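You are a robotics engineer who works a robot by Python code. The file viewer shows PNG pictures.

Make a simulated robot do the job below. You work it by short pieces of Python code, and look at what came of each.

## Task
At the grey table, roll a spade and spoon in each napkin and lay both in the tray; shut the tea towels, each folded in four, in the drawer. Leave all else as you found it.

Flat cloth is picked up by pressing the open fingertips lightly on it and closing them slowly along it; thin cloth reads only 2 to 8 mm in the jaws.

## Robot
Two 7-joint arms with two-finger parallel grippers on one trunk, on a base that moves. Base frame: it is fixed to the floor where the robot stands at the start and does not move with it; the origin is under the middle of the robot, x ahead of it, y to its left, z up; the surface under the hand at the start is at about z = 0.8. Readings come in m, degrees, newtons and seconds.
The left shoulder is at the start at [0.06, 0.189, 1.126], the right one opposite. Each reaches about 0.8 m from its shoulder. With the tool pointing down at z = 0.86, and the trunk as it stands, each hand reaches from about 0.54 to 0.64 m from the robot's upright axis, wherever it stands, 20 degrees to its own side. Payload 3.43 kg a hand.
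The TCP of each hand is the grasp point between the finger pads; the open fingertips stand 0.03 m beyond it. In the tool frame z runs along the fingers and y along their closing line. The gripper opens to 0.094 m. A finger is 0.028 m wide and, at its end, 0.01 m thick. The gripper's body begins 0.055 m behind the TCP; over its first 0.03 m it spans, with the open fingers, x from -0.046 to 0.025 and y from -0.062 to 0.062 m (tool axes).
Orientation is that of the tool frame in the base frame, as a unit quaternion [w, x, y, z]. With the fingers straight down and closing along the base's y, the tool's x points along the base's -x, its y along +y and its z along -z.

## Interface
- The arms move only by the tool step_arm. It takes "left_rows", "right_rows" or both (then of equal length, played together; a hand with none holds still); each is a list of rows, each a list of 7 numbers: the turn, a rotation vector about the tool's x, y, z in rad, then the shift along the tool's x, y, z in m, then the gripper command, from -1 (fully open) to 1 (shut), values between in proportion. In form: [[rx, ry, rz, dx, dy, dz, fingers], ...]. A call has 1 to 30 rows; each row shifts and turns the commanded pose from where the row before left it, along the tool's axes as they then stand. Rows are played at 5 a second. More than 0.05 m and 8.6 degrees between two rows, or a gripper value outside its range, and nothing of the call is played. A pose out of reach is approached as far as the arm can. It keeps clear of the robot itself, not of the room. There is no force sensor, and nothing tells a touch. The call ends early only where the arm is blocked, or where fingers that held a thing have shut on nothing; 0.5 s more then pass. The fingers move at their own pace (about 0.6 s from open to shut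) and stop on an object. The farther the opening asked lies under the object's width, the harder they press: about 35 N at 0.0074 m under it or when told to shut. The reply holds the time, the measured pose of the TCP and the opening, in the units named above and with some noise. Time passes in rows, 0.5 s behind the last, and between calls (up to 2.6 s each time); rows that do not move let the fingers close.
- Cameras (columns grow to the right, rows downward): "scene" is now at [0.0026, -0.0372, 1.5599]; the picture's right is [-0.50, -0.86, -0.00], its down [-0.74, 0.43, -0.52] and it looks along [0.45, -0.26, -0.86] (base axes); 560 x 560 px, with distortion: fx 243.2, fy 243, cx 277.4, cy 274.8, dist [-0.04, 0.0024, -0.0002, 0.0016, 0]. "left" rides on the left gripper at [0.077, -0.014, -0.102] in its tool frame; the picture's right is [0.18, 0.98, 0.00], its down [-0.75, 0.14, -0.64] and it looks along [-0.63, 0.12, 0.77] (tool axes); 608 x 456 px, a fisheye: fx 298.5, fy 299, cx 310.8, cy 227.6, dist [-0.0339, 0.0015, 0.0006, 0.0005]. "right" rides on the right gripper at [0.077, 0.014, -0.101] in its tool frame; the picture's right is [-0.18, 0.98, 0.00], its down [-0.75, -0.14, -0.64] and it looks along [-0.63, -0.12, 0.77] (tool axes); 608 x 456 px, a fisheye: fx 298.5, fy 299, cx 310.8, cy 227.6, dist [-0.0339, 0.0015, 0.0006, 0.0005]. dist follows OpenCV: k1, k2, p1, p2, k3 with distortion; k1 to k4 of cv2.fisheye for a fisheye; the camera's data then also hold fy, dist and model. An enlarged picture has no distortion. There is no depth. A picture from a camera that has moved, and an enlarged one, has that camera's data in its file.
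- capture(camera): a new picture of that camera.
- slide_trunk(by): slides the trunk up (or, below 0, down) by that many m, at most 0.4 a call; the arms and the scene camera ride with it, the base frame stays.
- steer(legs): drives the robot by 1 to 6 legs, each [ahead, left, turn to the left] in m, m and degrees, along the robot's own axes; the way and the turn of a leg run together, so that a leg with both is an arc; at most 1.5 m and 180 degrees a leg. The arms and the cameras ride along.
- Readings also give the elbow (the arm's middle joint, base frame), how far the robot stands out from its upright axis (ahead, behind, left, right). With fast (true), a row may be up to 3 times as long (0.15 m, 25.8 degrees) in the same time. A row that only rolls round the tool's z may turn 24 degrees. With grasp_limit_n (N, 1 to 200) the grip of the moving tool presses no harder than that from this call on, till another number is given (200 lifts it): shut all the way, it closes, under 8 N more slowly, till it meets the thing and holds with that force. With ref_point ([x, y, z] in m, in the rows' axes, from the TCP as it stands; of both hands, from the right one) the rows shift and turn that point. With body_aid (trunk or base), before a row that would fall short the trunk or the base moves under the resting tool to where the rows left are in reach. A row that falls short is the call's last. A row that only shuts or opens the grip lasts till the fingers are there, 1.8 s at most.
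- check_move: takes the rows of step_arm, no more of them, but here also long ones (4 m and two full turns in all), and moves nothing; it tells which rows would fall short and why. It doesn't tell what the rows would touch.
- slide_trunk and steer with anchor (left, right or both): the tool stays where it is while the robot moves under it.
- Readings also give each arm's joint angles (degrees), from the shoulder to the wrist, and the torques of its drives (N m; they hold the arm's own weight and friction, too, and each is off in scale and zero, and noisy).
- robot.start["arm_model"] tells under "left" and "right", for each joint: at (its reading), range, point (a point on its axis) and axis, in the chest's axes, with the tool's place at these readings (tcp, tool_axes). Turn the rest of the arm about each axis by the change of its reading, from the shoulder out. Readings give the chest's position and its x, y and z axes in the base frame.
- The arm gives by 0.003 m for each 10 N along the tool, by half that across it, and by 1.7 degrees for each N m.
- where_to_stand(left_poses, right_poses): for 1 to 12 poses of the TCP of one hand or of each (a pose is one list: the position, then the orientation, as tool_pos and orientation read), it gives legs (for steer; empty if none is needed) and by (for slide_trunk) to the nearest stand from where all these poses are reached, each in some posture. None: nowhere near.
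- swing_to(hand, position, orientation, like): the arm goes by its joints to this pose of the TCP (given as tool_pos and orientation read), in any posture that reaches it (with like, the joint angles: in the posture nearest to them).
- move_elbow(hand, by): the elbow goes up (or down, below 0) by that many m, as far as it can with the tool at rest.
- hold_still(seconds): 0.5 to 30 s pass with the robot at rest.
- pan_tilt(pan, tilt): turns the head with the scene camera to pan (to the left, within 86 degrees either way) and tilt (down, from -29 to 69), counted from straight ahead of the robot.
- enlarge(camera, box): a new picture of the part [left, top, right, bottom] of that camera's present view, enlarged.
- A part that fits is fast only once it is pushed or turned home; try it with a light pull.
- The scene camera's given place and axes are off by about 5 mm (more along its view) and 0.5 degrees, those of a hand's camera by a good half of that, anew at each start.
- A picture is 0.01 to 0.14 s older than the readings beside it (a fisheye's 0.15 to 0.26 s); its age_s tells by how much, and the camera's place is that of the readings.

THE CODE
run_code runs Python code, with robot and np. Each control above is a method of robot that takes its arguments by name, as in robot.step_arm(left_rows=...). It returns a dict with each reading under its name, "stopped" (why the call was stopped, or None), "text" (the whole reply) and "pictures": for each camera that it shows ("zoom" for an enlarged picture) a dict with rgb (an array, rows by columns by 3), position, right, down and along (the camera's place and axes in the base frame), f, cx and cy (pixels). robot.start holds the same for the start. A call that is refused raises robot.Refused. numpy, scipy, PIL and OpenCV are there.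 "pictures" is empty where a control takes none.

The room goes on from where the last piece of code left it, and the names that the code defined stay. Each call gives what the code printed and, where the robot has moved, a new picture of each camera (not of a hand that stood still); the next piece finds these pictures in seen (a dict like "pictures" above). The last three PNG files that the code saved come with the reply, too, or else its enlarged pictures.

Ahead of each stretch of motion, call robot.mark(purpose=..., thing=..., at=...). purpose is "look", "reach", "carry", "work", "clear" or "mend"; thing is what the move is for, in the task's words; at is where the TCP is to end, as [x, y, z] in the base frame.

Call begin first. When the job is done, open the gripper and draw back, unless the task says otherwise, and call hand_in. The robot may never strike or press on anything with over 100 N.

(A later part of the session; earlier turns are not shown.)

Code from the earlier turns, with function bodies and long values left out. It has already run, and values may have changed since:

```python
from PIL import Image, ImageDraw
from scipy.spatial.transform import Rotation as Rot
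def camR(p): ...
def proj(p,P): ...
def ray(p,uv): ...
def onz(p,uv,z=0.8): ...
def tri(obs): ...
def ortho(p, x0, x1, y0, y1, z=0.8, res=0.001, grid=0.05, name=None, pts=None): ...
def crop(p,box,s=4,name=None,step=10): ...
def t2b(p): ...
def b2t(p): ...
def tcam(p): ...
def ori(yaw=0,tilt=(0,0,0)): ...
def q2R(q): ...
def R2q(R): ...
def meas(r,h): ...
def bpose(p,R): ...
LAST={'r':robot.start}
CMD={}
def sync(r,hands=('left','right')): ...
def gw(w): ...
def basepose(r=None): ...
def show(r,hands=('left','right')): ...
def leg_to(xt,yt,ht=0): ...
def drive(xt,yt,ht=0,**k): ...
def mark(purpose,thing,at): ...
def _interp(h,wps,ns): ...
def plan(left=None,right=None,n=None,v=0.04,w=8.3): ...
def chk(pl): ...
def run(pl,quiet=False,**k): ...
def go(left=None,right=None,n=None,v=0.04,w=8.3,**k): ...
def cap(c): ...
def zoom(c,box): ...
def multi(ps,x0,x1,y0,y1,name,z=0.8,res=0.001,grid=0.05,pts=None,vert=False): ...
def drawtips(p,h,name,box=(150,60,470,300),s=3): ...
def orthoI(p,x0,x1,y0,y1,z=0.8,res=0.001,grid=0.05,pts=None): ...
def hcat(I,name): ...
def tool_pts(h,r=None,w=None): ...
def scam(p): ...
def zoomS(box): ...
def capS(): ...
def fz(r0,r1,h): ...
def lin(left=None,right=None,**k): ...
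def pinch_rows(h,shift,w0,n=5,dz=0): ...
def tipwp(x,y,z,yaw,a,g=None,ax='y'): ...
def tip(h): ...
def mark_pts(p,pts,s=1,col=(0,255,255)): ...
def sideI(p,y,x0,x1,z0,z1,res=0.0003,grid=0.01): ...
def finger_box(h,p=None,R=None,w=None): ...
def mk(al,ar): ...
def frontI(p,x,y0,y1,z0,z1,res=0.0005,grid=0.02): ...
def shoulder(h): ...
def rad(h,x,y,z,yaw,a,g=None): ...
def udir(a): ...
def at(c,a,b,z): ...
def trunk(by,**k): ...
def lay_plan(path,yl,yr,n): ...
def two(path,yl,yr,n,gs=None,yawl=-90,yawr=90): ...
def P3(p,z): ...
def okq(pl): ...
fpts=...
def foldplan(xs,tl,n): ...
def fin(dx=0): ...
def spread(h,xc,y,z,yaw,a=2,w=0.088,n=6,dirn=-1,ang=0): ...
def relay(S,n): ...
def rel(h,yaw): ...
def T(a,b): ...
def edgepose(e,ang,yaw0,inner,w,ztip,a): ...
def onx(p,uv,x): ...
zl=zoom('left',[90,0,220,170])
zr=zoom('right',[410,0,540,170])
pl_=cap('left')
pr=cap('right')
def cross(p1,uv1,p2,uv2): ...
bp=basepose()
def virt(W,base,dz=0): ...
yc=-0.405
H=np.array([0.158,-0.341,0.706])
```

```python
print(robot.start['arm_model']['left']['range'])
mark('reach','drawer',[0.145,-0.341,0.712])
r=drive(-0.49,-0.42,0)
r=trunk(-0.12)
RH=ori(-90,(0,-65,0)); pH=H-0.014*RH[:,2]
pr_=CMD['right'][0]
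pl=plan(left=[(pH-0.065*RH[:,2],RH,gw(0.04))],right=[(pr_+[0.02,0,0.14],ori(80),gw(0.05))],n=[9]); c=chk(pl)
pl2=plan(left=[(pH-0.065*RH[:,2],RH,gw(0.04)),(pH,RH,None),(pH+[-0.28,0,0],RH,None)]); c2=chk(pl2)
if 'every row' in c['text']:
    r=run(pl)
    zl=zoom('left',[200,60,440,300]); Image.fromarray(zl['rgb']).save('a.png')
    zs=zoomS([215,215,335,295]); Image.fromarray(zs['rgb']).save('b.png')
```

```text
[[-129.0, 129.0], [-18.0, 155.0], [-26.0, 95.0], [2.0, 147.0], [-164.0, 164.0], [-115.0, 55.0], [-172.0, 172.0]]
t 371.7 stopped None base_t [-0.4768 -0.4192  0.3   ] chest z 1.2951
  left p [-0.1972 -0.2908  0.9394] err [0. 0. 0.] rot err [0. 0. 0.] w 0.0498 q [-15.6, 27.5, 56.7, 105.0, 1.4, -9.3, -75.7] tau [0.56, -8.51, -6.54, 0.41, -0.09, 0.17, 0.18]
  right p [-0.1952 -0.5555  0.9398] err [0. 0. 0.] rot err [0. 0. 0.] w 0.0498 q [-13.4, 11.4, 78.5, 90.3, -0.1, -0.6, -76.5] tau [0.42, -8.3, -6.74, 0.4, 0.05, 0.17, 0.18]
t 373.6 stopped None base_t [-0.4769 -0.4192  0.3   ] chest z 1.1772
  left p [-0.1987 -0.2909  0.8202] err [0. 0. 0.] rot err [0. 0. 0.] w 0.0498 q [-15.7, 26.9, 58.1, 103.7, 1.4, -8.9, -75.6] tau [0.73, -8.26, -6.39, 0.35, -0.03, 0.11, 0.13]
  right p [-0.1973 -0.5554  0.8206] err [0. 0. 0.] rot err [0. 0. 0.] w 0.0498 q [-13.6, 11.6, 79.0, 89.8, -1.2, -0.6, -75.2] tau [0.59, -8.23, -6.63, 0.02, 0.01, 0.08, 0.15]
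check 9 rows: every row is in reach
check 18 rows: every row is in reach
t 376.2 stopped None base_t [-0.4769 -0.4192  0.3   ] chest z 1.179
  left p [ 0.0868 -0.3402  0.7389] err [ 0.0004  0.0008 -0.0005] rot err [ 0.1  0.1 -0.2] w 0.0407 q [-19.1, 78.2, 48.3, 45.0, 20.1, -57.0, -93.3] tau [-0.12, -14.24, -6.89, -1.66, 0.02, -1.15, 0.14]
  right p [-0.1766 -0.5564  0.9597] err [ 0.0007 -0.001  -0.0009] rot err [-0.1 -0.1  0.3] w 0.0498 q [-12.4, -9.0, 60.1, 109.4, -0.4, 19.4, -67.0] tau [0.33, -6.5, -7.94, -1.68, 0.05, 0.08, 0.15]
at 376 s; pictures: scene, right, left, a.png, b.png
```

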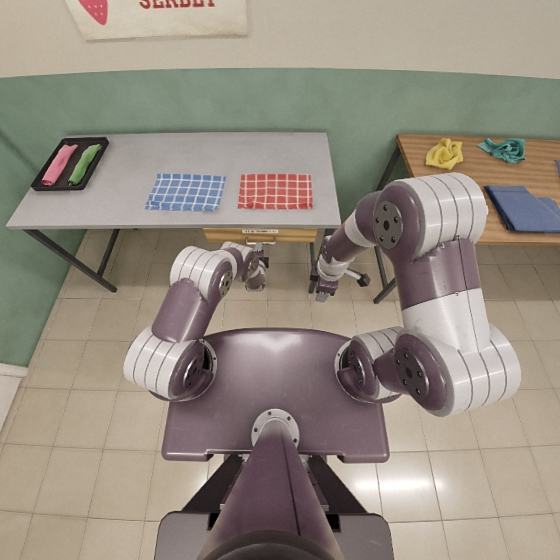

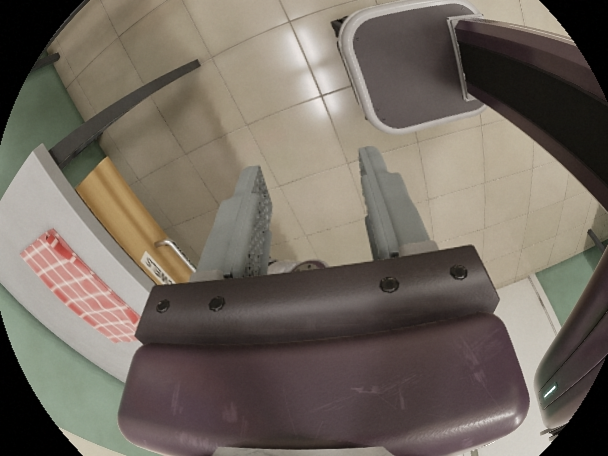

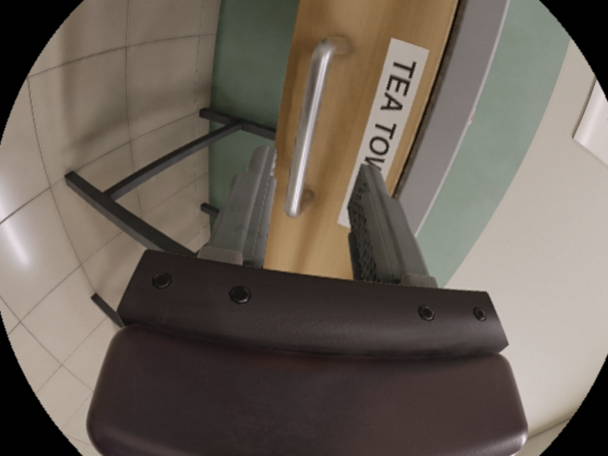

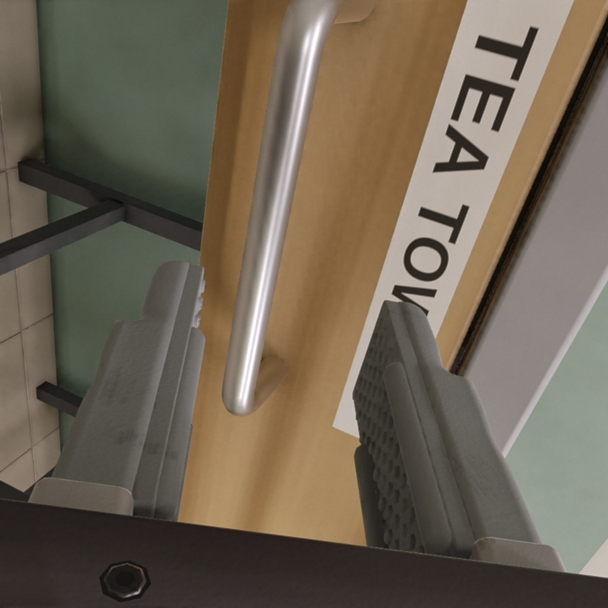

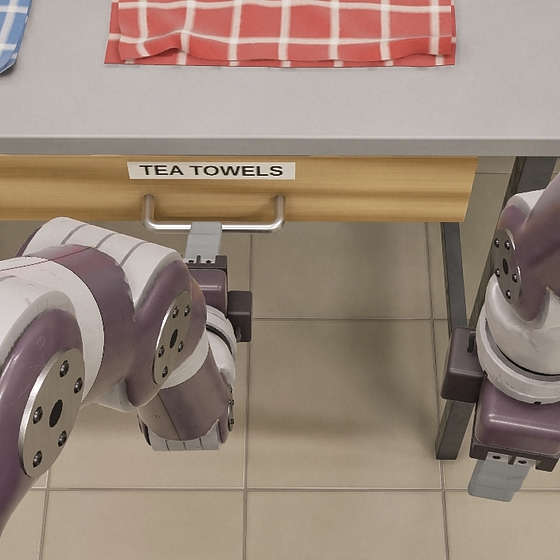

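```python
pl_=cap('left')
print(tri([(zs,(152,224)),(pl_,(321,50))]),tri([(zs,(276,225)),(pl_,(292,208))]))
print(tri([(zs,(149,199)),(pl_,(345,46))]),tri([(zs,(280,200)),(pl_,(309,198))]))
print([proj(pl_,np.array(q)) for q in ([0.158,-0.2804,0.706],[0.158,-0.4025,0.706],[0.158,-0.341,0.706])])
```

```text
(array([ 0.166 , -0.2816,  0.6963]), [array([-1.4, -0.5]), array([-1.2,  1.7])]) (array([ 0.1651, -0.4043,  0.6978]), [array([-0.7, -0.9]), array([-1.1,  0.8])])
(array([ 0.1917, -0.2773,  0.7024]), [array([-1.7, -0.5]), array([-1.2,  1.9])]) (array([ 0.1926, -0.408 ,  0.7009]), [array([-0.5, -0.6]), array([-0.6,  0.5])])
[array([329.8858,  53.5067]), array([296.2976, 215.5015]), array([310.9169, 142.592 ])]
at 376 s; pictures: none, as the robot has not moved
```

```python
H=np.array([0.159,-0.342,0.7015]); pH=H-0.013*RH[:,2]
pl=plan(left=[(pH-0.02*RH[:,2],RH,gw(0.034)),(pH,RH,gw(0.032)),(None,None,1)],n=[2,2,1]); r=run(pl)
mark('work','drawer',pH+[-0.27,0,0])
if 0.004<r['left_gripper_width']<0.016:
    pl=plan(left=[(pH+[-0.015,0,0],RH,1),(pH+[-0.20,0,0],RH,1)],n=[2,8]); r=run(pl)
zs=zoomS([190,205,340,305]); Image.fromarray(zs['rgb']).save('b.png')
```

```text
t 378.6 stopped None base_t [-0.4769 -0.4192  0.3   ] chest z 1.1788
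  left p [ 0.1461 -0.3414  0.705 ] err [-0.0011  0.0006 -0.002 ] rot err [-0.4  0.3  0.2] w 0.0118 q [-16.6, 97.8, 30.4, 30.0, 21.2, -44.1, -98.1] tau [0.96, -18.11, -11.37, -5.9, -0.22, -2.2, -0.24]
t 381.0 stopped None base_t [-0.4769 -0.4192  0.3   ] chest z 1.1789
  left p [-0.049  -0.3427  0.7062] err [ 0.0038 -0.0007 -0.0008] rot err [-0.3 -0.2  0.4] w 0.0118 q [-32.0, 79.2, 60.7, 51.3, 29.8, -75.0, -83.6] tau [-0.09, -9.03, -2.05, 1.53, 0.52, -1.48, -0.19]
at 381 s; pictures: scene, left, b.png
```

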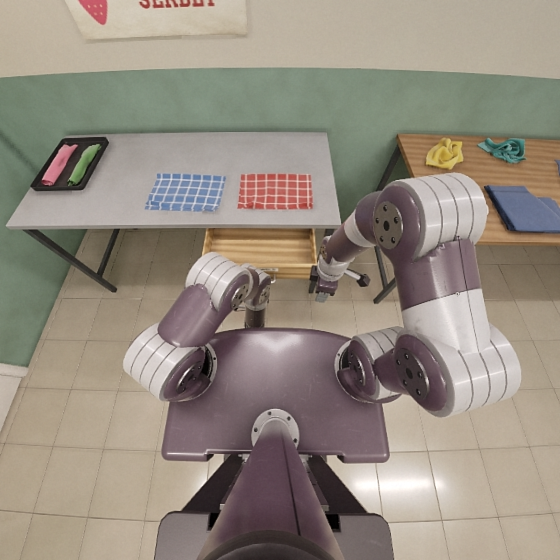

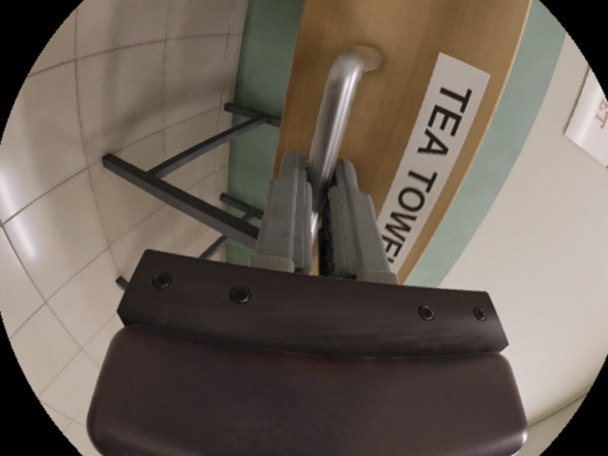

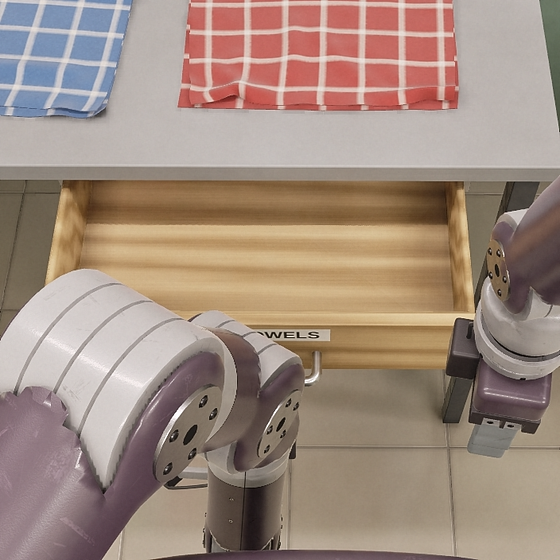

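```python
zs=zoomS([198,220,325,285]); Image.fromarray(zs['rgb']).save('b.png')
z2=zoomS([285,220,330,280]); z3=zoomS([195,220,240,265]); hcat([Image.fromarray(z3['rgb']),Image.fromarray(z2['rgb'])],'a.png')
zr=zoom('right',[30,130,230,330]); Image.fromarray(zr['rgb']).save('c.png')
```

```text
at 381 s; pictures: b.png, a.png, c.png
```

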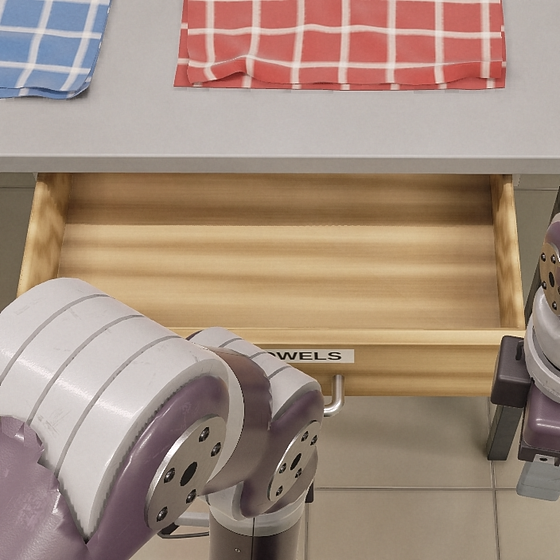

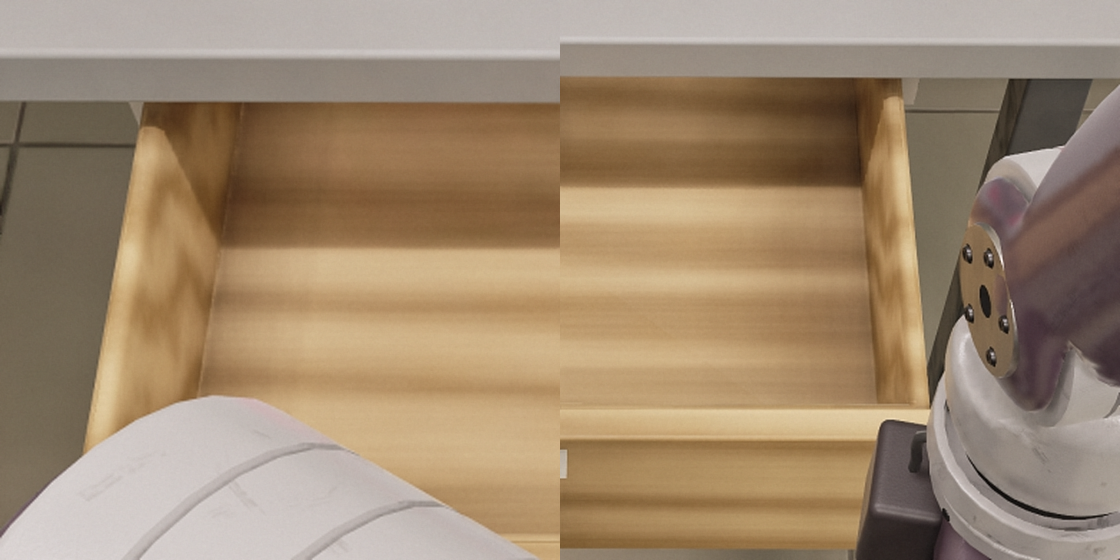

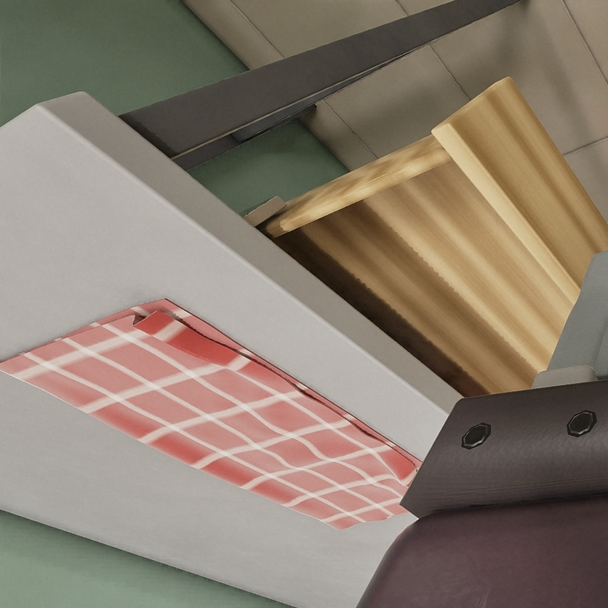

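```python
def ony(p,uv,y):
    w=ray(p,uv)[0]; o=p['position']; return o+w*(y-o[1])/w[1]
for z in (0.655,0.665,0.675):
    print(z,[onz(z3,uv,z)[0] for uv in [(241,105),(200,395)]],[onz(z2,uv,z)[0] for uv in [(298,80),(317,400)]])
for z in (0.75,0.76,0.77):
    print('rim',z,[onz(z3,uv,z)[0] for uv in [(140,125),(85,450),(163,130)]],[onz(z2,uv,z)[0] for uv in [(343,100),(367,400),(349,400)]], 'front',[onz(z2,uv,z)[0] for uv in [(100,407),(100,438)]])
print('front top/bottom',onx(z2,(100,438),0.192-0.195),onx(z2,(100,547),0.192-0.195),'underside',onx(z2,(100,77),0.187))
```

```text
0.655 [array([ 0.282, -0.106,  0.655]), array([ 0.1432, -0.1083,  0.655 ])] [array([ 0.2835, -0.5777,  0.655 ]), array([ 0.0864, -0.5764,  0.655 ])]
0.665 [array([ 0.2741, -0.1093,  0.665 ]), array([ 0.1367, -0.1117,  0.665 ])] [array([ 0.2755, -0.5761,  0.665 ]), array([ 0.0804, -0.5749,  0.665 ])]
0.675 [array([ 0.2661, -0.1127,  0.675 ]), array([ 0.1302, -0.115 ,  0.675 ])] [array([ 0.2675, -0.5745,  0.675 ]), array([ 0.0745, -0.5733,  0.675 ])]
rim 0.75 [array([ 0.1969, -0.1025,  0.75  ]), array([ 0.0587, -0.1039,  0.75  ]), array([ 0.1947, -0.1111,  0.75  ])] [array([ 0.1957, -0.5834,  0.75  ]), array([ 0.0302, -0.5835,  0.75  ]), array([ 0.0301, -0.5756,  0.75  ])] front [array([ 0.0257, -0.4657,  0.75  ]), array([ 0.01  , -0.4655,  0.75  ])]
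rim 0.76 [array([ 0.189 , -0.1063,  0.76  ]), array([ 0.0525, -0.1077,  0.76  ]), array([ 0.1869, -0.1148,  0.76  ])] [array([ 0.1879, -0.5815,  0.76  ]), array([ 0.0243, -0.5817,  0.76  ]), array([ 0.0242, -0.5738,  0.76  ])] front [array([ 0.0198, -0.4652,  0.76  ]), array([ 0.0043, -0.465 ,  0.76  ])]
rim 0.77 [array([ 0.1812, -0.11  ,  0.77  ]), array([ 0.0462, -0.1114,  0.77  ]), array([ 0.179 , -0.1185,  0.77  ])] [array([ 0.18  , -0.5797,  0.77  ]), array([ 0.0183, -0.5799,  0.77  ]), array([ 0.0183, -0.5721,  0.77  ])] front [array([ 0.014 , -0.4647,  0.77  ]), array([-0.0014, -0.4645,  0.77  ])]
front top/bottom [-0.003  -0.4644  0.7729] [-0.003  -0.4684  0.6703] underside [ 0.187  -0.4667  0.777 ]
at 381 s; pictures: none, as the robot has not moved
```

```python
pl=plan(left=[(pH+[-0.277,0,-0.001],RH,1)],n=[6]); c=chk(pl)
if 'every row' in c['text']: r=run(pl)
```

```text
check 6 rows: every row is in reach
t 383.1 stopped None base_t [-0.4769 -0.4192  0.3   ] chest z 1.1754
  left p [-0.1266 -0.343   0.7069] err [ 0.0031 -0.001   0.0009] rot err [-0.1 -0.4  0.7] w 0.0118 q [-47.7, 84.3, 53.0, 68.5, 42.9, -83.8, -70.9] tau [-0.46, -7.25, -0.62, 3.37, -0.22, -0.96, -0.15]
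at 383 s; pictures: scene, left
```

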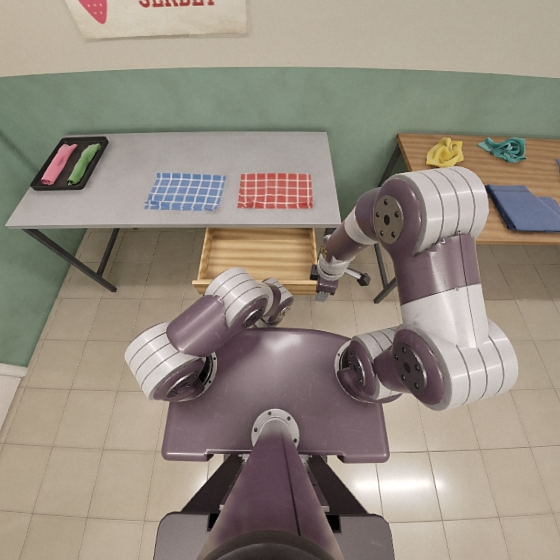

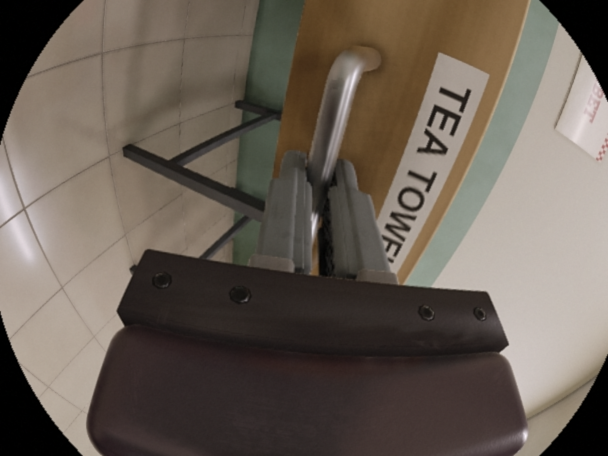

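```python
am=robot.start['arm_model']
for h in ('left','right'):
    print(h,am[h]['at']); print(np.round(am[h]['point'],3).tolist()); print(np.round(am[h]['axis'],2).tolist()); print(am[h]['tcp'],am[h]['tool_axes'],am[h]['slides'])
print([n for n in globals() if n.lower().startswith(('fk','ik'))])
# does check_move see the other arm?
base=(-0.08,-0.38,0)
for xr in (0.305,0.36,0.42):
    L=[([0.42,yc+0.14,0.94],ori(-125),0),([0.465,yc,0.88],ori(-180),0),([0.465,yc,0.829],ori(-180),0)]
    Rr=[([0.30,yc-0.10,0.94],ori(55),0),([xr,yc,0.88],ori(0),0),([xr,yc,0.829],ori(0),0)]
    print(xr); c=chk(plan(left=virt(L,base),right=virt(Rr,base)))
```

```text
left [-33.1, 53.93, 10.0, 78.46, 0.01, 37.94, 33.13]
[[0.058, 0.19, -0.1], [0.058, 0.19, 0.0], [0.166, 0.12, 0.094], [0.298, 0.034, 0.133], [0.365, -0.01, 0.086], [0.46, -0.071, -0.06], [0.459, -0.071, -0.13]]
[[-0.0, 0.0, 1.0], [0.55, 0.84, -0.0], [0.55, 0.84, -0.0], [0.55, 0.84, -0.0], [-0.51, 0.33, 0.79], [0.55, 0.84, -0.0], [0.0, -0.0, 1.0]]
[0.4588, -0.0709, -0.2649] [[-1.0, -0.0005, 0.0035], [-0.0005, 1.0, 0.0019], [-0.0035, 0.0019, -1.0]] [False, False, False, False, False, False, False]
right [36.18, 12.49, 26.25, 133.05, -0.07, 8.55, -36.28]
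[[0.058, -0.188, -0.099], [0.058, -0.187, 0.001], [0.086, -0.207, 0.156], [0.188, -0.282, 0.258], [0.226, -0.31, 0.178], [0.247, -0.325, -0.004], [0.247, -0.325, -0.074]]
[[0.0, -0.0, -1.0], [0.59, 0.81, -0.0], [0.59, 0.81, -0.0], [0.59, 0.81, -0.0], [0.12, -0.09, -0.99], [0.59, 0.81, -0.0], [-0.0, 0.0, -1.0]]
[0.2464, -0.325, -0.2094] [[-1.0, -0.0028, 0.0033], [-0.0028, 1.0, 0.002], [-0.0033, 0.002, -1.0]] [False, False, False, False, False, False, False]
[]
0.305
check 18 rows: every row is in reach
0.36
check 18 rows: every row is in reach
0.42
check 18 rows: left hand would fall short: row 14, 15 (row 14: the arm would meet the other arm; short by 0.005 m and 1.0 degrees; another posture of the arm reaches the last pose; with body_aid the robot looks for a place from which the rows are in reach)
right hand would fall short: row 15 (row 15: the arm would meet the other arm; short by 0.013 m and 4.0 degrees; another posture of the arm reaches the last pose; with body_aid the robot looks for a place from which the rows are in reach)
at 383 s; pictures: scene
```

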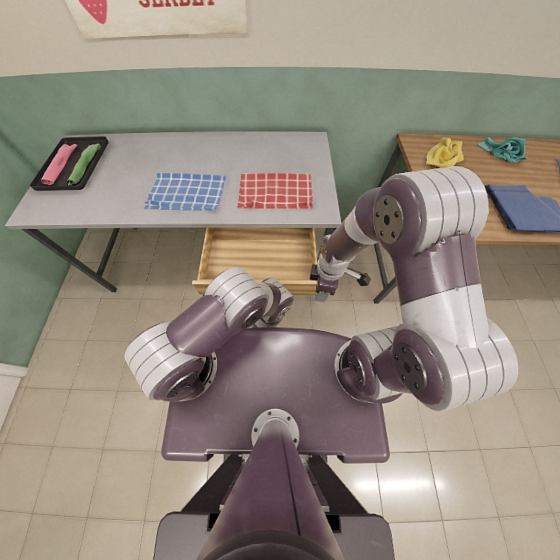

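```python
baseR=(-0.095,-0.28,-20)
w0=0.056
mark('clear','drawer',[-0.17,-0.342,0.73])
p0=CMD['left'][0]
Lh=virt([([0.462,yc,0.905],ori(-180),gw(w0))],baseR); Rh=virt([([0.308,yc,0.905],ori(0),gw(w0))],baseR)
print(Lh[0][0],Rh[0][0])
pr_=CMD['right'][0]
pl=plan(left=[(p0,RH,gw(0.034)),(p0-0.035*RH[:,2],RH,gw(0.036))],n=[2,2]); c=chk(pl)
p1=p0-0.035*RH[:,2]
if 'every row' in c['text']: r=run(pl)
mark('reach','red tea towel',[0.385,yc,0.83])
pl=plan(left=[(p1+[0.0,0.01,0.10],ori(-95,(0,-45,0)),gw(0.045)),([-0.03,-0.325,0.90],ori(-125,(0,-18,0)),gw(w0)),Lh[0]],right=[(pr_+[0.01,0.0,0],ori(70),None),(pr_+[0.04,0.06,-0.02],ori(45),gw(w0)),Rh[0]],n=[3,5,5]); c=chk(pl)
```

```text
[ 0.0889 -0.3431  0.905 ] [-0.0556 -0.3966  0.905 ]
check 4 rows: left hand would fall short: row 3, 4 (row 3: the arm would meet the robot's body; short by 0.016 m and 0.0 degrees; the last pose is in reach with the trunk moved by -0.35 m; with body_aid the robot looks for a place from which the rows are in reach)
check 13 rows: left hand would fall short: row 3, 4 (row 3: the arm would meet the robot's body; short by 0.019 m and 3.0 degrees; another posture of the arm reaches the last pose; with body_aid the robot looks for a place from which the rows are in reach)
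at 383 s; pictures: scene
```

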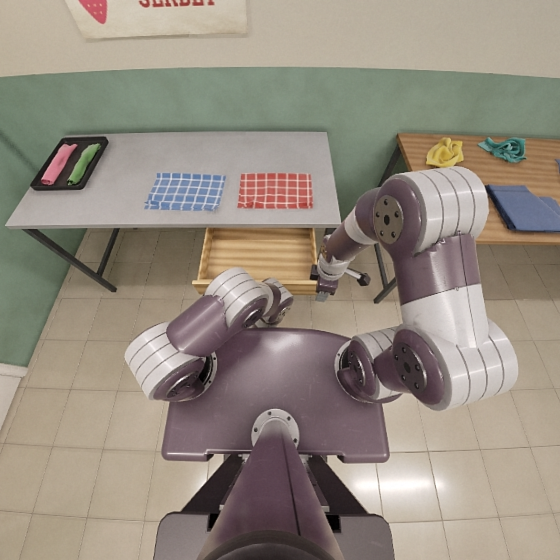

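```python
t0=tip('left'); print(t0)
for a1,a2 in [(-55,-40),(-52,-35),(-50,-30)]:
    L=[(p0,RH,gw(0.034)),tipwp(t0[0]-0.030,t0[1],t0[2]+0.010,-90,a1,gw(0.034)),tipwp(t0[0]-0.032,t0[1]+0.005,t0[2]+0.06,-92,a2,gw(0.036)),tipwp(t0[0]-0.01,t0[1]+0.01,0.815,-100,-22,gw(0.045)),([-0.02,-0.325,0.90],ori(-130,(0,-10,0)),gw(w0)),Lh[0]]
    Rr=[(pr_,None,None),(pr_,None,None),(pr_+[0.0,0.0,0],ori(75),None),(pr_+[0.01,0.01,0],ori(65),None),(pr_+[0.04,0.06,-0.02],ori(42),gw(w0)),Rh[0]]
    pl=plan(left=L,right=Rr,n=[2,2,2,2,4,5]); c=chk(pl)
    if 'every row' in c['text']: break
```

```text
[-0.1026 -0.342   0.6933]
check 18 rows: left hand would fall short: row 13, 14, 15, 16, 17, 18 (row 13: joint 7 at its end (1 is at the shoulder); short by 0.018 m and 5.0 degrees; another posture of the arm reaches the last pose; with body_aid the robot looks for a place from which the rows are in reach)
check 18 rows: left hand would fall short: row 13, 14, 15, 16, 17, 18 (row 13: joint 7 at its end (1 is at the shoulder); short by 0.018 m and 5.0 degrees; another posture of the arm reaches the last pose; with body_aid the robot looks for a place from which the rows are in reach)
check 18 rows: left hand would fall short: row 13, 14, 15, 16, 17, 18 (row 13: joint 7 at its end (1 is at the shoulder); short by 0.018 m and 5.0 degrees; another posture of the arm reaches the last pose; with body_aid the robot looks for a place from which the rows are in reach)
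at 383 s; pictures: scene
```

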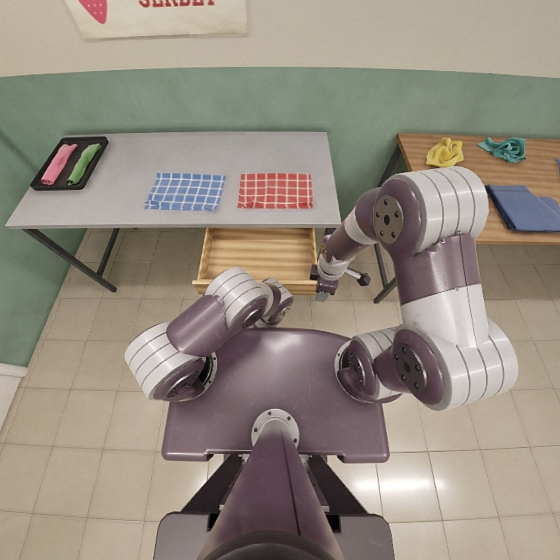

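```python
L=[(p0,RH,gw(0.034)),tipwp(t0[0]-0.030,t0[1],t0[2]+0.010,-90,-55,gw(0.034)),tipwp(t0[0]-0.032,t0[1]+0.005,t0[2]+0.06,-92,-40,gw(0.036)),rad('left',t0[0]-0.01,t0[1]+0.01,0.815,-100,-22,gw(0.045)),rad('left',-0.02,-0.33,0.865,-130,-8,gw(w0)),Lh[0]]
pl=plan(left=L,right=Rr,n=[2,2,2,2,4,5]); c=chk(pl)
if 'every row' in c['text']:
    r=run(pl)
    print(b2t(r['left_elbow']),b2t(r['right_elbow']))
```

```text
check 18 rows: left hand would fall short: row 13, 14, 15, 16, 17, 18 (row 13: the arm can't take that pose from this posture; short by 0.018 m and 6.0 degrees; another posture of the arm reaches the last pose; with body_aid the robot looks for a place from which the rows are in reach)
at 383 s; pictures: scene
```

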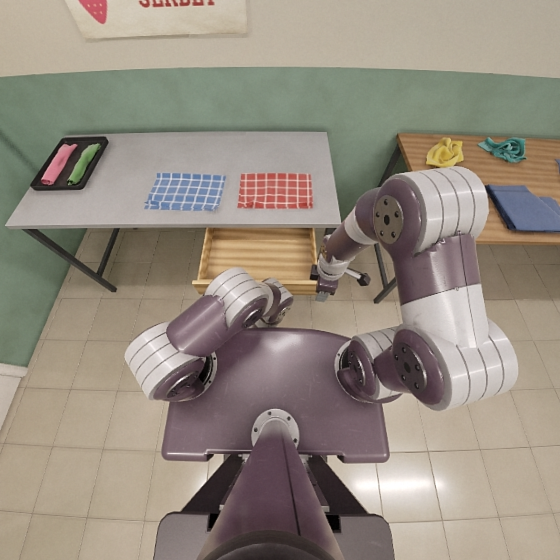

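```python
found=None
for a3,a4,a5,y5 in [(-42,-25,0,-130),(-42,-25,-12,-120),(-40,-15,0,-110),(-42,-30,-15,-110)]:
    L=[(p0,RH,gw(0.034)),tipwp(t0[0]-0.030,t0[1],t0[2]+0.010,-90,-55,gw(0.034)),rad('left',t0[0]-0.034,t0[1]+0.005,t0[2]+0.06,-92,a3,gw(0.036)),rad('left',t0[0]-0.01,t0[1]+0.01,0.815,-100,a4,gw(0.045)),rad('left',-0.02,-0.33,0.865,y5,a5,gw(w0)),Lh[0]]
    pl=plan(left=L,right=Rr,n=[2,2,2,2,4,5]); c=chk(pl)
    if 'every row' in c['text']: found=pl; break
```

```text
check 20 rows: left hand would fall short: row 14, 15, 18, 19, 20 (row 14: the arm can't take that pose from this posture; short by 0.021 m and 6.0 degrees; another posture of the arm reaches the last pose; with body_aid the robot looks for a place from which the rows are in reach)
check 19 rows: every row is in reach
at 383 s; pictures: scene
```

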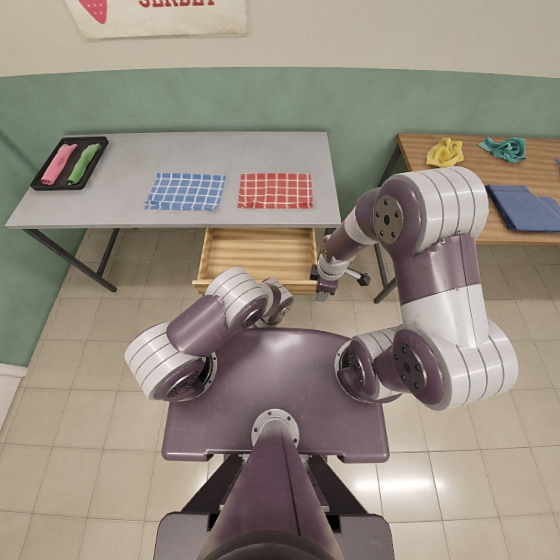

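```python
r=run(found)
print(b2t(r['left_elbow']),b2t(r['right_elbow']))
zs=zoomS([185,215,335,305]); Image.fromarray(zs['rgb']).save('b.png')
```

```text
t 388.3 stopped None base_t [-0.4769 -0.4192  0.3   ] chest z 1.1804
  left p [ 0.089  -0.3422  0.9048] err [ 0.0001  0.001  -0.0002] rot err [-0.   0.   0.1] w 0.0559 q [-12.8, 64.3, 2.3, 68.9, -0.1, 44.4, -147.1] tau [0.57, -17.21, -10.41, -3.56, -0.04, -0.04, 0.15]
  right p [-0.0544 -0.3969  0.9028] err [ 0.0012 -0.0003 -0.0022] rot err [0.1 0.2 0. ] w 0.0559 q [-30.1, 31.5, 44.6, 72.1, 0.4, 31.9, 9.9] tau [0.5, -14.64, -9.66, -2.43, 0.09, 0.02, 0.09]
[-0.1224 -0.2965  1.281 ] [-0.2044 -0.4849  1.3209]
at 388 s; pictures: scene, right, left, b.png
```

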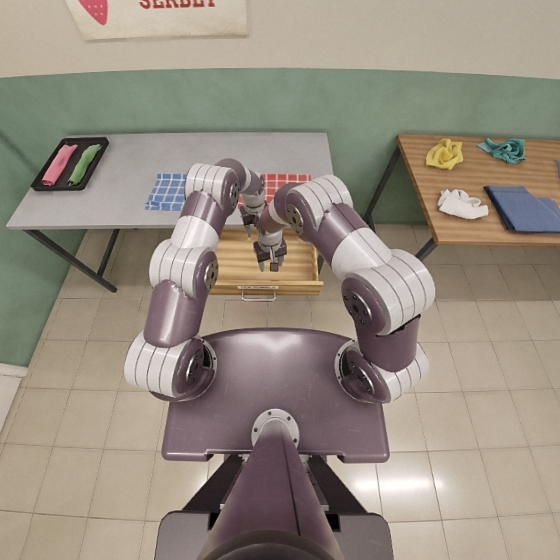

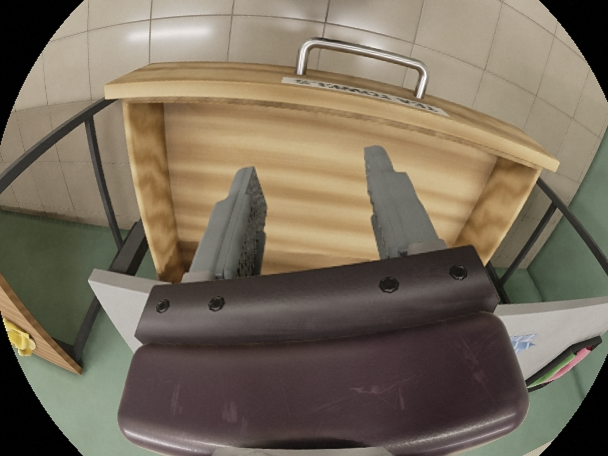

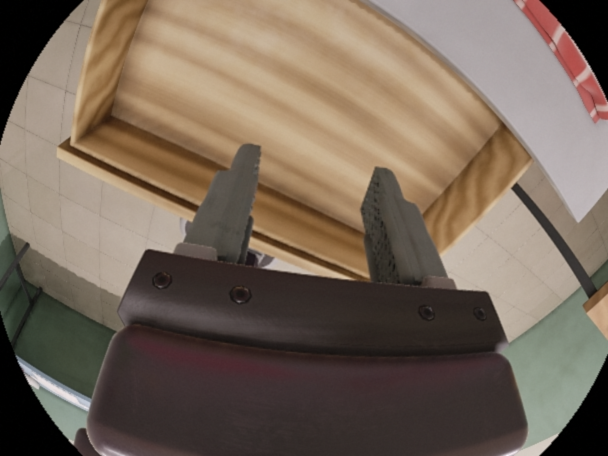

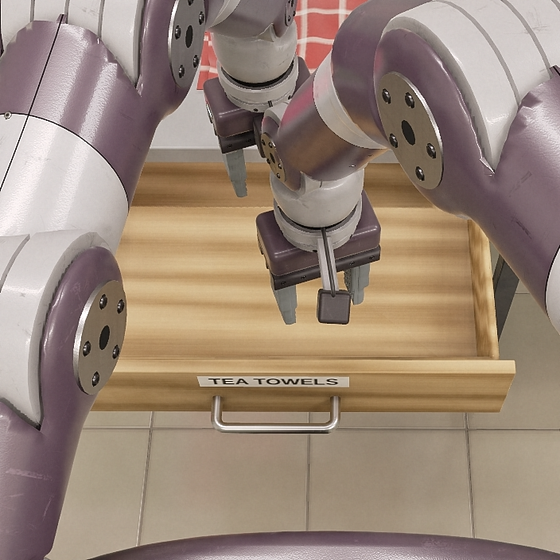

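```python
pl_=cap('left'); pr=cap('right')
def plane(p,a,b):
    n=np.cross(ray(p,a)[0],ray(p,b)[0]); n/=np.linalg.norm(n); return n,n@p['position']
def onplane(p,uv,P):
    w=ray(p,uv)[0]; o=p['position']; return o+w*(P[1]-P[0]@o)/(P[0]@w)
Ps=plane(zs,(467,225),(477,355))
print('right junction',onplane(pl_,(503,124),Ps),onplane(pl_,(421,215),Ps),onplane(pr,(162,106),Ps),onplane(pr,(176,235),Ps))
for z in (0.665,0.675,0.685): print(z,onz(pl_,(111,115),z),onz(pl_,(421,215),z),onz(pl_,(503,124),z))
print('rim inner',onz(pl_,(76,141),0.757),onz(pl_,(57,150),0.772))
r=drive(*baseR)
pr=cap('right'); pl_=cap('left')
hcat([orthoI(pl_,0.24,0.56,-0.60,-0.21,z=0.803,res=0.0006,pts=fpts('left',w0)),orthoI(pr,0.24,0.56,-0.60,-0.21,z=0.801,res=0.0006,pts=fpts('right',w0))],'b.png')
```

```text
right junction [ 0.2041 -0.5715  0.6769] [ 0.0205 -0.5736  0.6738] [-0.0227 -0.5734  0.6776] [ 0.1854 -0.5717  0.677 ]
0.665 [[-0.0595 -0.1096  0.665 ]] [[ 0.017  -0.5808  0.665 ]] [[ 0.2058 -0.5812  0.665 ]]
0.675 [[-0.0533 -0.1152  0.675 ]] [[ 0.021  -0.5726  0.675 ]] [[ 0.2044 -0.5731  0.675 ]]
0.685 [[-0.047  -0.1208  0.685 ]] [[ 0.0251 -0.5645  0.685 ]] [[ 0.2029 -0.5649  0.685 ]]
rim inner [[-0.0523 -0.1161  0.757 ]] [[-0.0642 -0.0964  0.772 ]]
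t 391.2 stopped None base_t [ -0.0972  -0.2853 -19.9   ] chest z 1.1803
  left p [ 0.4595 -0.4072  0.9045] err [0. 0. 0.] rot err [0. 0. 0.] w 0.0559 q [-12.8, 64.4, 2.3, 68.9, -0.1, 44.4, -147.1] tau [0.47, -17.32, -10.67, -3.64, -0.04, -0.04, 0.15]
  right p [ 0.3063 -0.4095  0.9026] err [0. 0. 0.] rot err [0. 0. 0.] w 0.0559 q [-30.2, 31.5, 44.5, 72.1, -0.4, 31.9, 10.7] tau [0.24, -14.8, -9.33, -2.03, 0.02, 0.03, 0.18]
at 391 s; pictures: scene, right, left, b.png
```

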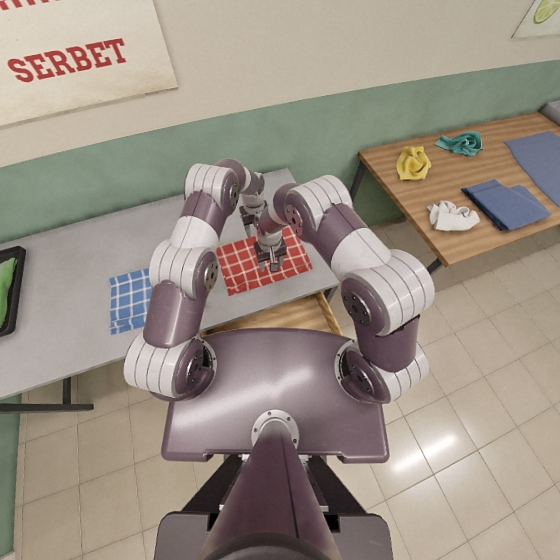

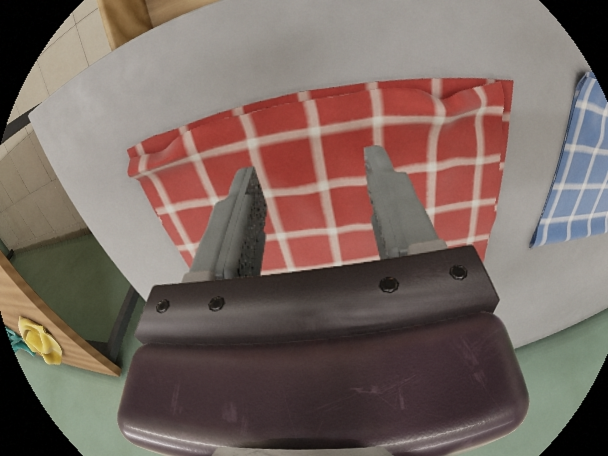

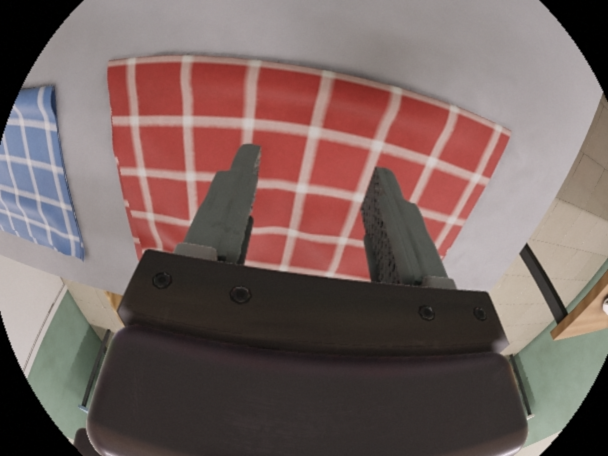

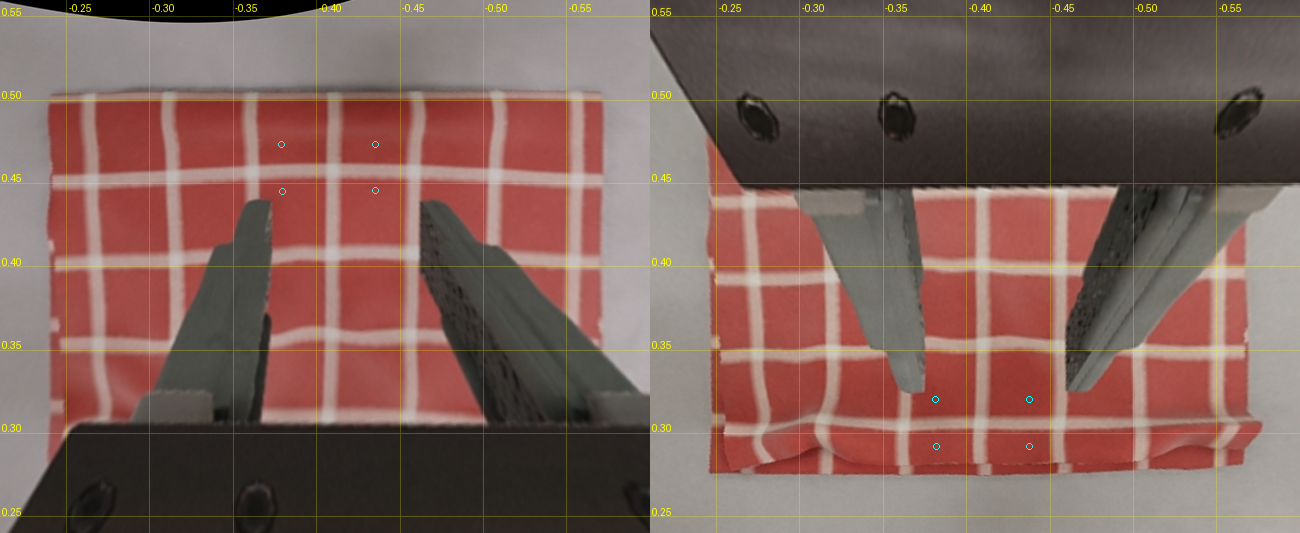

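```python
yc=-0.406
pl=plan(left=[([0.467,yc,0.845],ori(-180),gw(w0)),([0.467,yc,0.8288],ori(-180),None)],right=[([0.303,yc,0.846],ori(0),gw(w0)),([0.303,yc,0.8303],ori(0),None)],n=[3,3]); c=chk(pl)
r0=LAST['r']
if 'every row' in c['text']:
    r=run(pl); print(fz(r0,r,'left'),fz(r0,r,'right'))
    zr=zoom('right',[200,60,420,280]); zl=zoom('left',[200,60,420,280])
    hcat([Image.fromarray(zl['rgb']),Image.fromarray(zr['rgb'])],'a.png')
```

```text
check 6 rows: every row is in reach
t 392.8 stopped None base_t [ -0.0972  -0.2853 -19.9   ] chest z 1.1806
  left p [ 0.4664 -0.4063  0.8299] err [-0.0006 -0.0003  0.0011] rot err [ 0.1 -0.   0.2] w 0.0559 q [-12.2, 76.3, 2.6, 59.3, -0.1, 41.7, -147.6] tau [0.21, -16.01, -10.31, -3.73, 0.01, 0.1, 0.16]
  right p [ 0.3024 -0.4059  0.8318] err [-0.0006  0.0001  0.0015] rot err [-0.  -0.2  0.1] w 0.0559 q [-30.7, 42.4, 46.1, 66.3, -0.2, 24.9, 11.0] tau [0.29, -13.36, -8.33, -1.73, 0.1, 0.11, 0.12]
[ 2.5  1.  -0.4] [3.5 3.2 2. ]
at 393 s; pictures: scene, right, left, a.png
```

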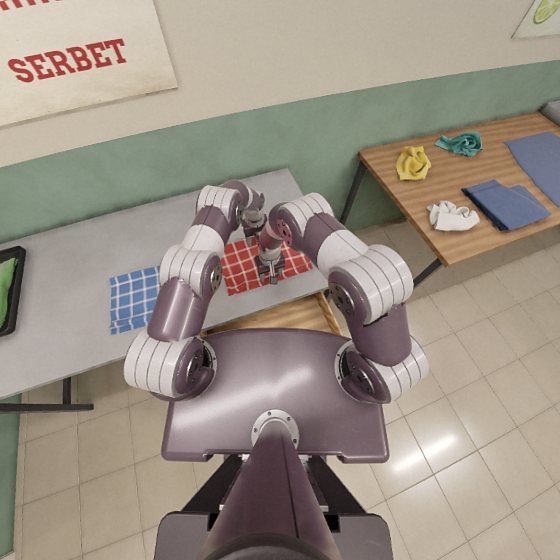

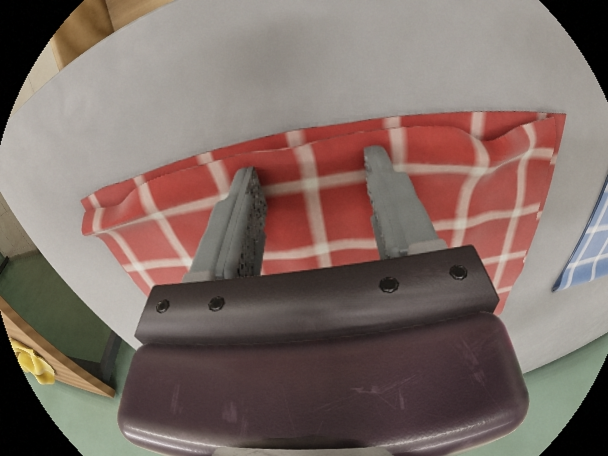

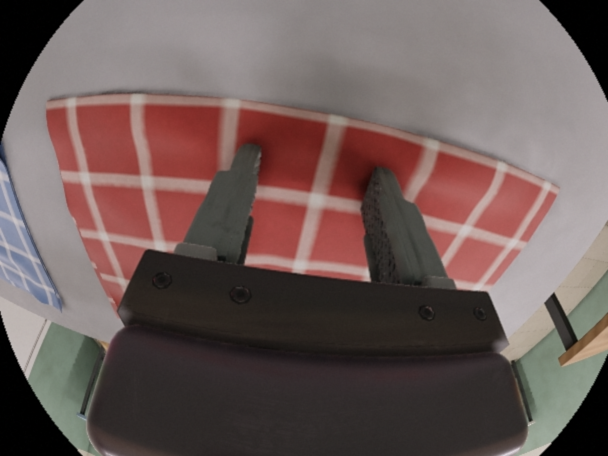

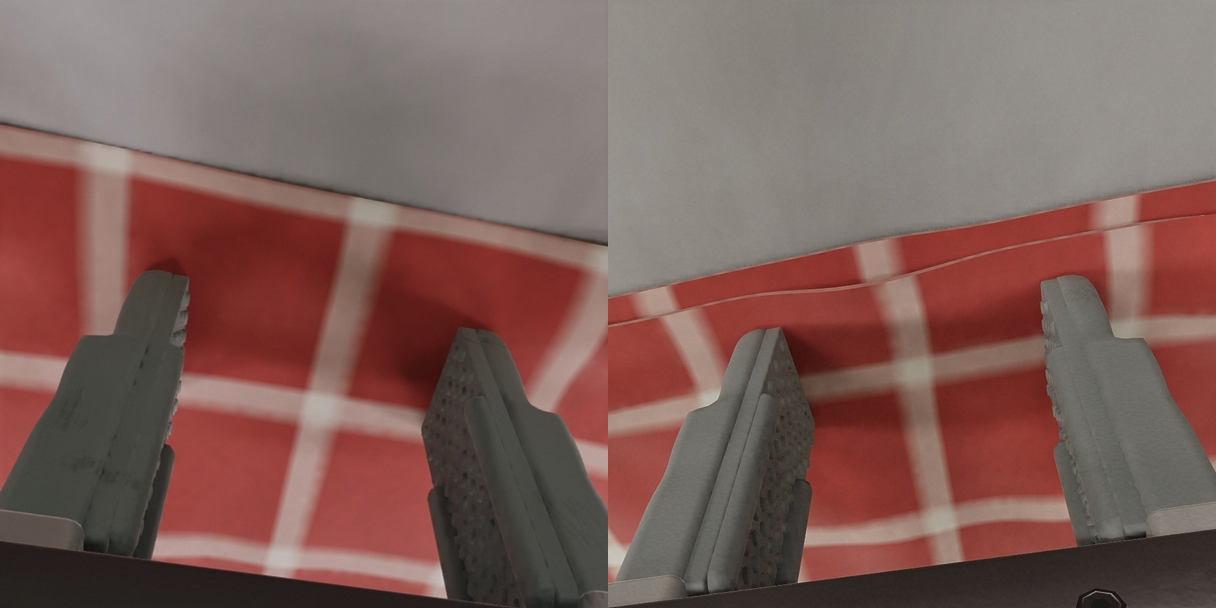

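```python
Lw=[(CMD['left'][0]+[0,0,-0.0018],None,None)]+pinch_rows('left',[0,0,0],w0,9,dz=-0.0018)
Rw=[(CMD['right'][0]+[0,0,-0.001],None,None)]+pinch_rows('right',[0,0,0],w0,9,dz=-0.001)
r=run(lin(left=Lw,right=Rw)); print(fz(r0,r,'left'),fz(r0,r,'right'))
zr=zoom('right',[200,60,420,280]); zl=zoom('left',[200,60,420,280])
hcat([Image.fromarray(zl['rgb']),Image.fromarray(zr['rgb'])],'a.png')
```

```text
t 396.5 stopped None base_t [ -0.0972  -0.2853 -19.9   ] chest z 1.1804
  left p [ 0.467  -0.4058  0.8299] err [0.     0.0002 0.0029] rot err [-0.1 -0.3 -0.2] w 0.0023 q [-12.2, 76.3, 2.7, 59.3, -0.1, 41.3, -148.1] tau [0.7, -15.05, -8.92, -2.84, -0.09, -0.02, 0.14]
  right p [ 0.3033 -0.4061  0.8339] err [ 0.0003 -0.0001  0.0046] rot err [-0.1 -0.3  0.1] w 0.008 q [-30.7, 42.3, 45.8, 66.2, -0.4, 25.3, 11.2] tau [0.25, -11.06, -5.83, -0.24, 0.21, 0.21, 0.13]
[4.3 4.7 3.8] [ 9.  11.3 11.9]
at 397 s; pictures: scene, right, left, a.png
```

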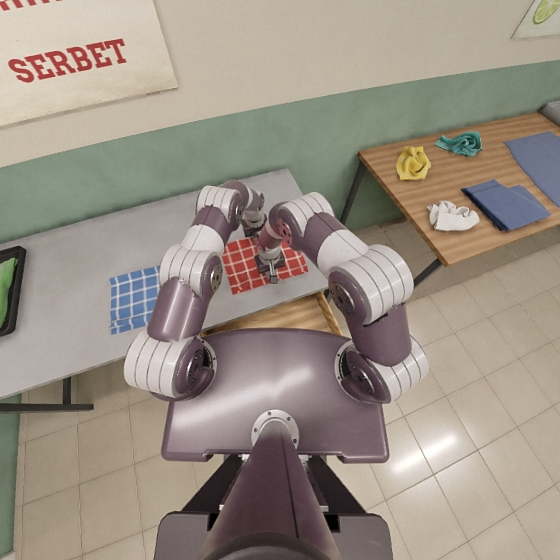

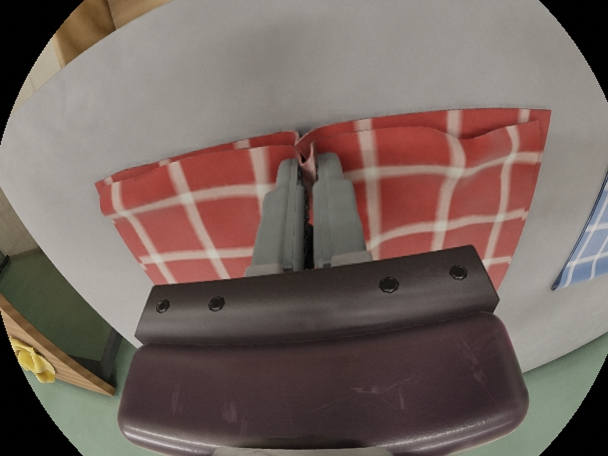

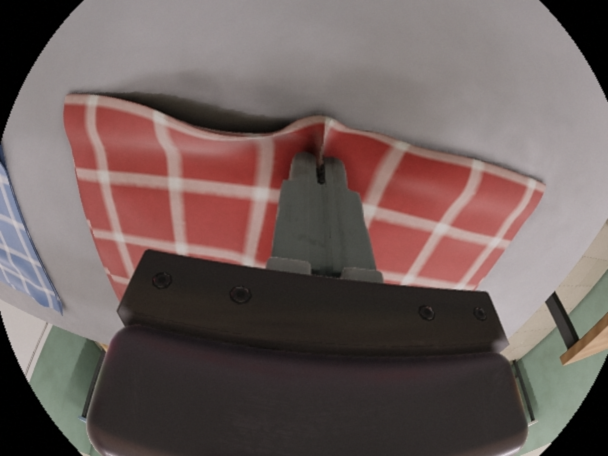

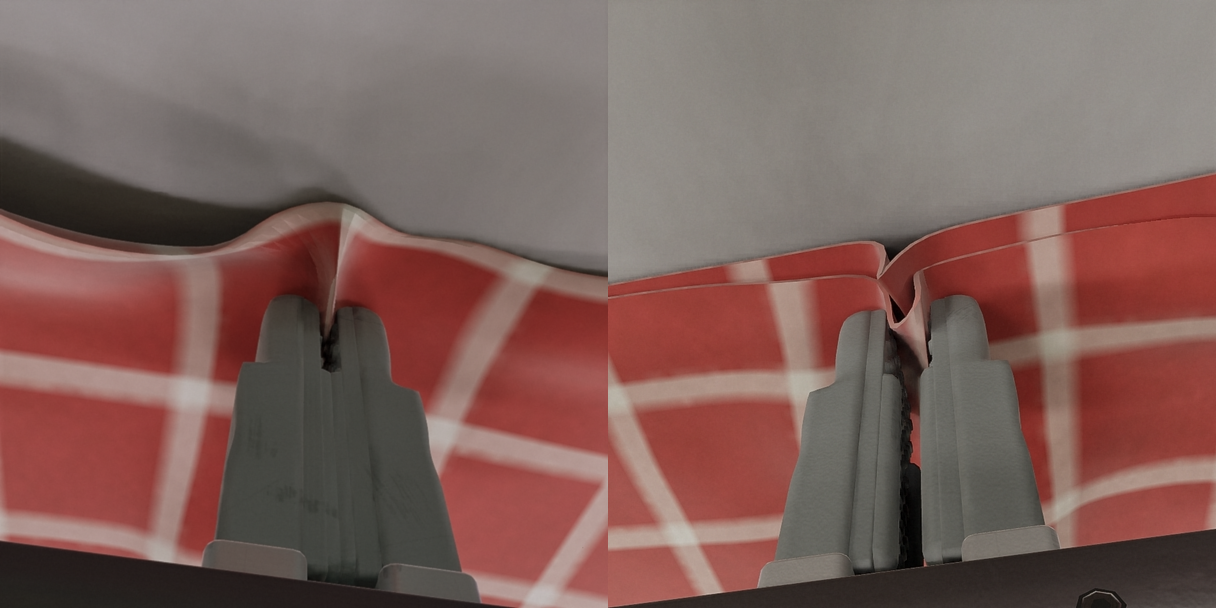

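```python
mark('work','red tea towel',[0.38,yc,1.02])
pl=plan(left=[([0.467,yc,0.85],ori(-180),1),rad('left',0.466,yc,0.885,-180,-2,1)],right=[([0.303,yc,0.851],ori(0),1),([0.304,yc,0.916],ori(0),1)],n=[3,3]); c=chk(pl)
if 'every row' in c['text']:
    r=run(pl)
    zr=zoom('right',[170,30,450,310]); zl=zoom('left',[170,30,450,310])
    hcat([Image.fromarray(zl['rgb']),Image.fromarray(zr['rgb'])],'a.png')
```

```text
check 6 rows: every row is in reach
t 398.5 stopped None base_t [ -0.0972  -0.2853 -19.9   ] chest z 1.1804
  left p [ 0.4643 -0.4059  0.9155] err [-0.0008 -0.0005  0.0005] rot err [ 0.2 -0.1 -0.3] w 0.0023 q [-12.4, 61.7, 3.7, 69.9, -0.4, 42.6, -147.7] tau [0.59, -17.23, -10.68, -3.8, -0.04, -0.09, 0.16]
  right p [ 0.3034 -0.4058  0.9163] err [-0.0006  0.0002  0.0003] rot err [ 0.1 -0.2 -0. ] w 0.0046 q [-30.7, 29.2, 44.0, 74.1, 0.0, 32.3, 10.9] tau [0.24, -14.65, -9.48, -2.24, -0.01, 0.03, 0.13]
at 398 s; pictures: scene, right, left, a.png
```

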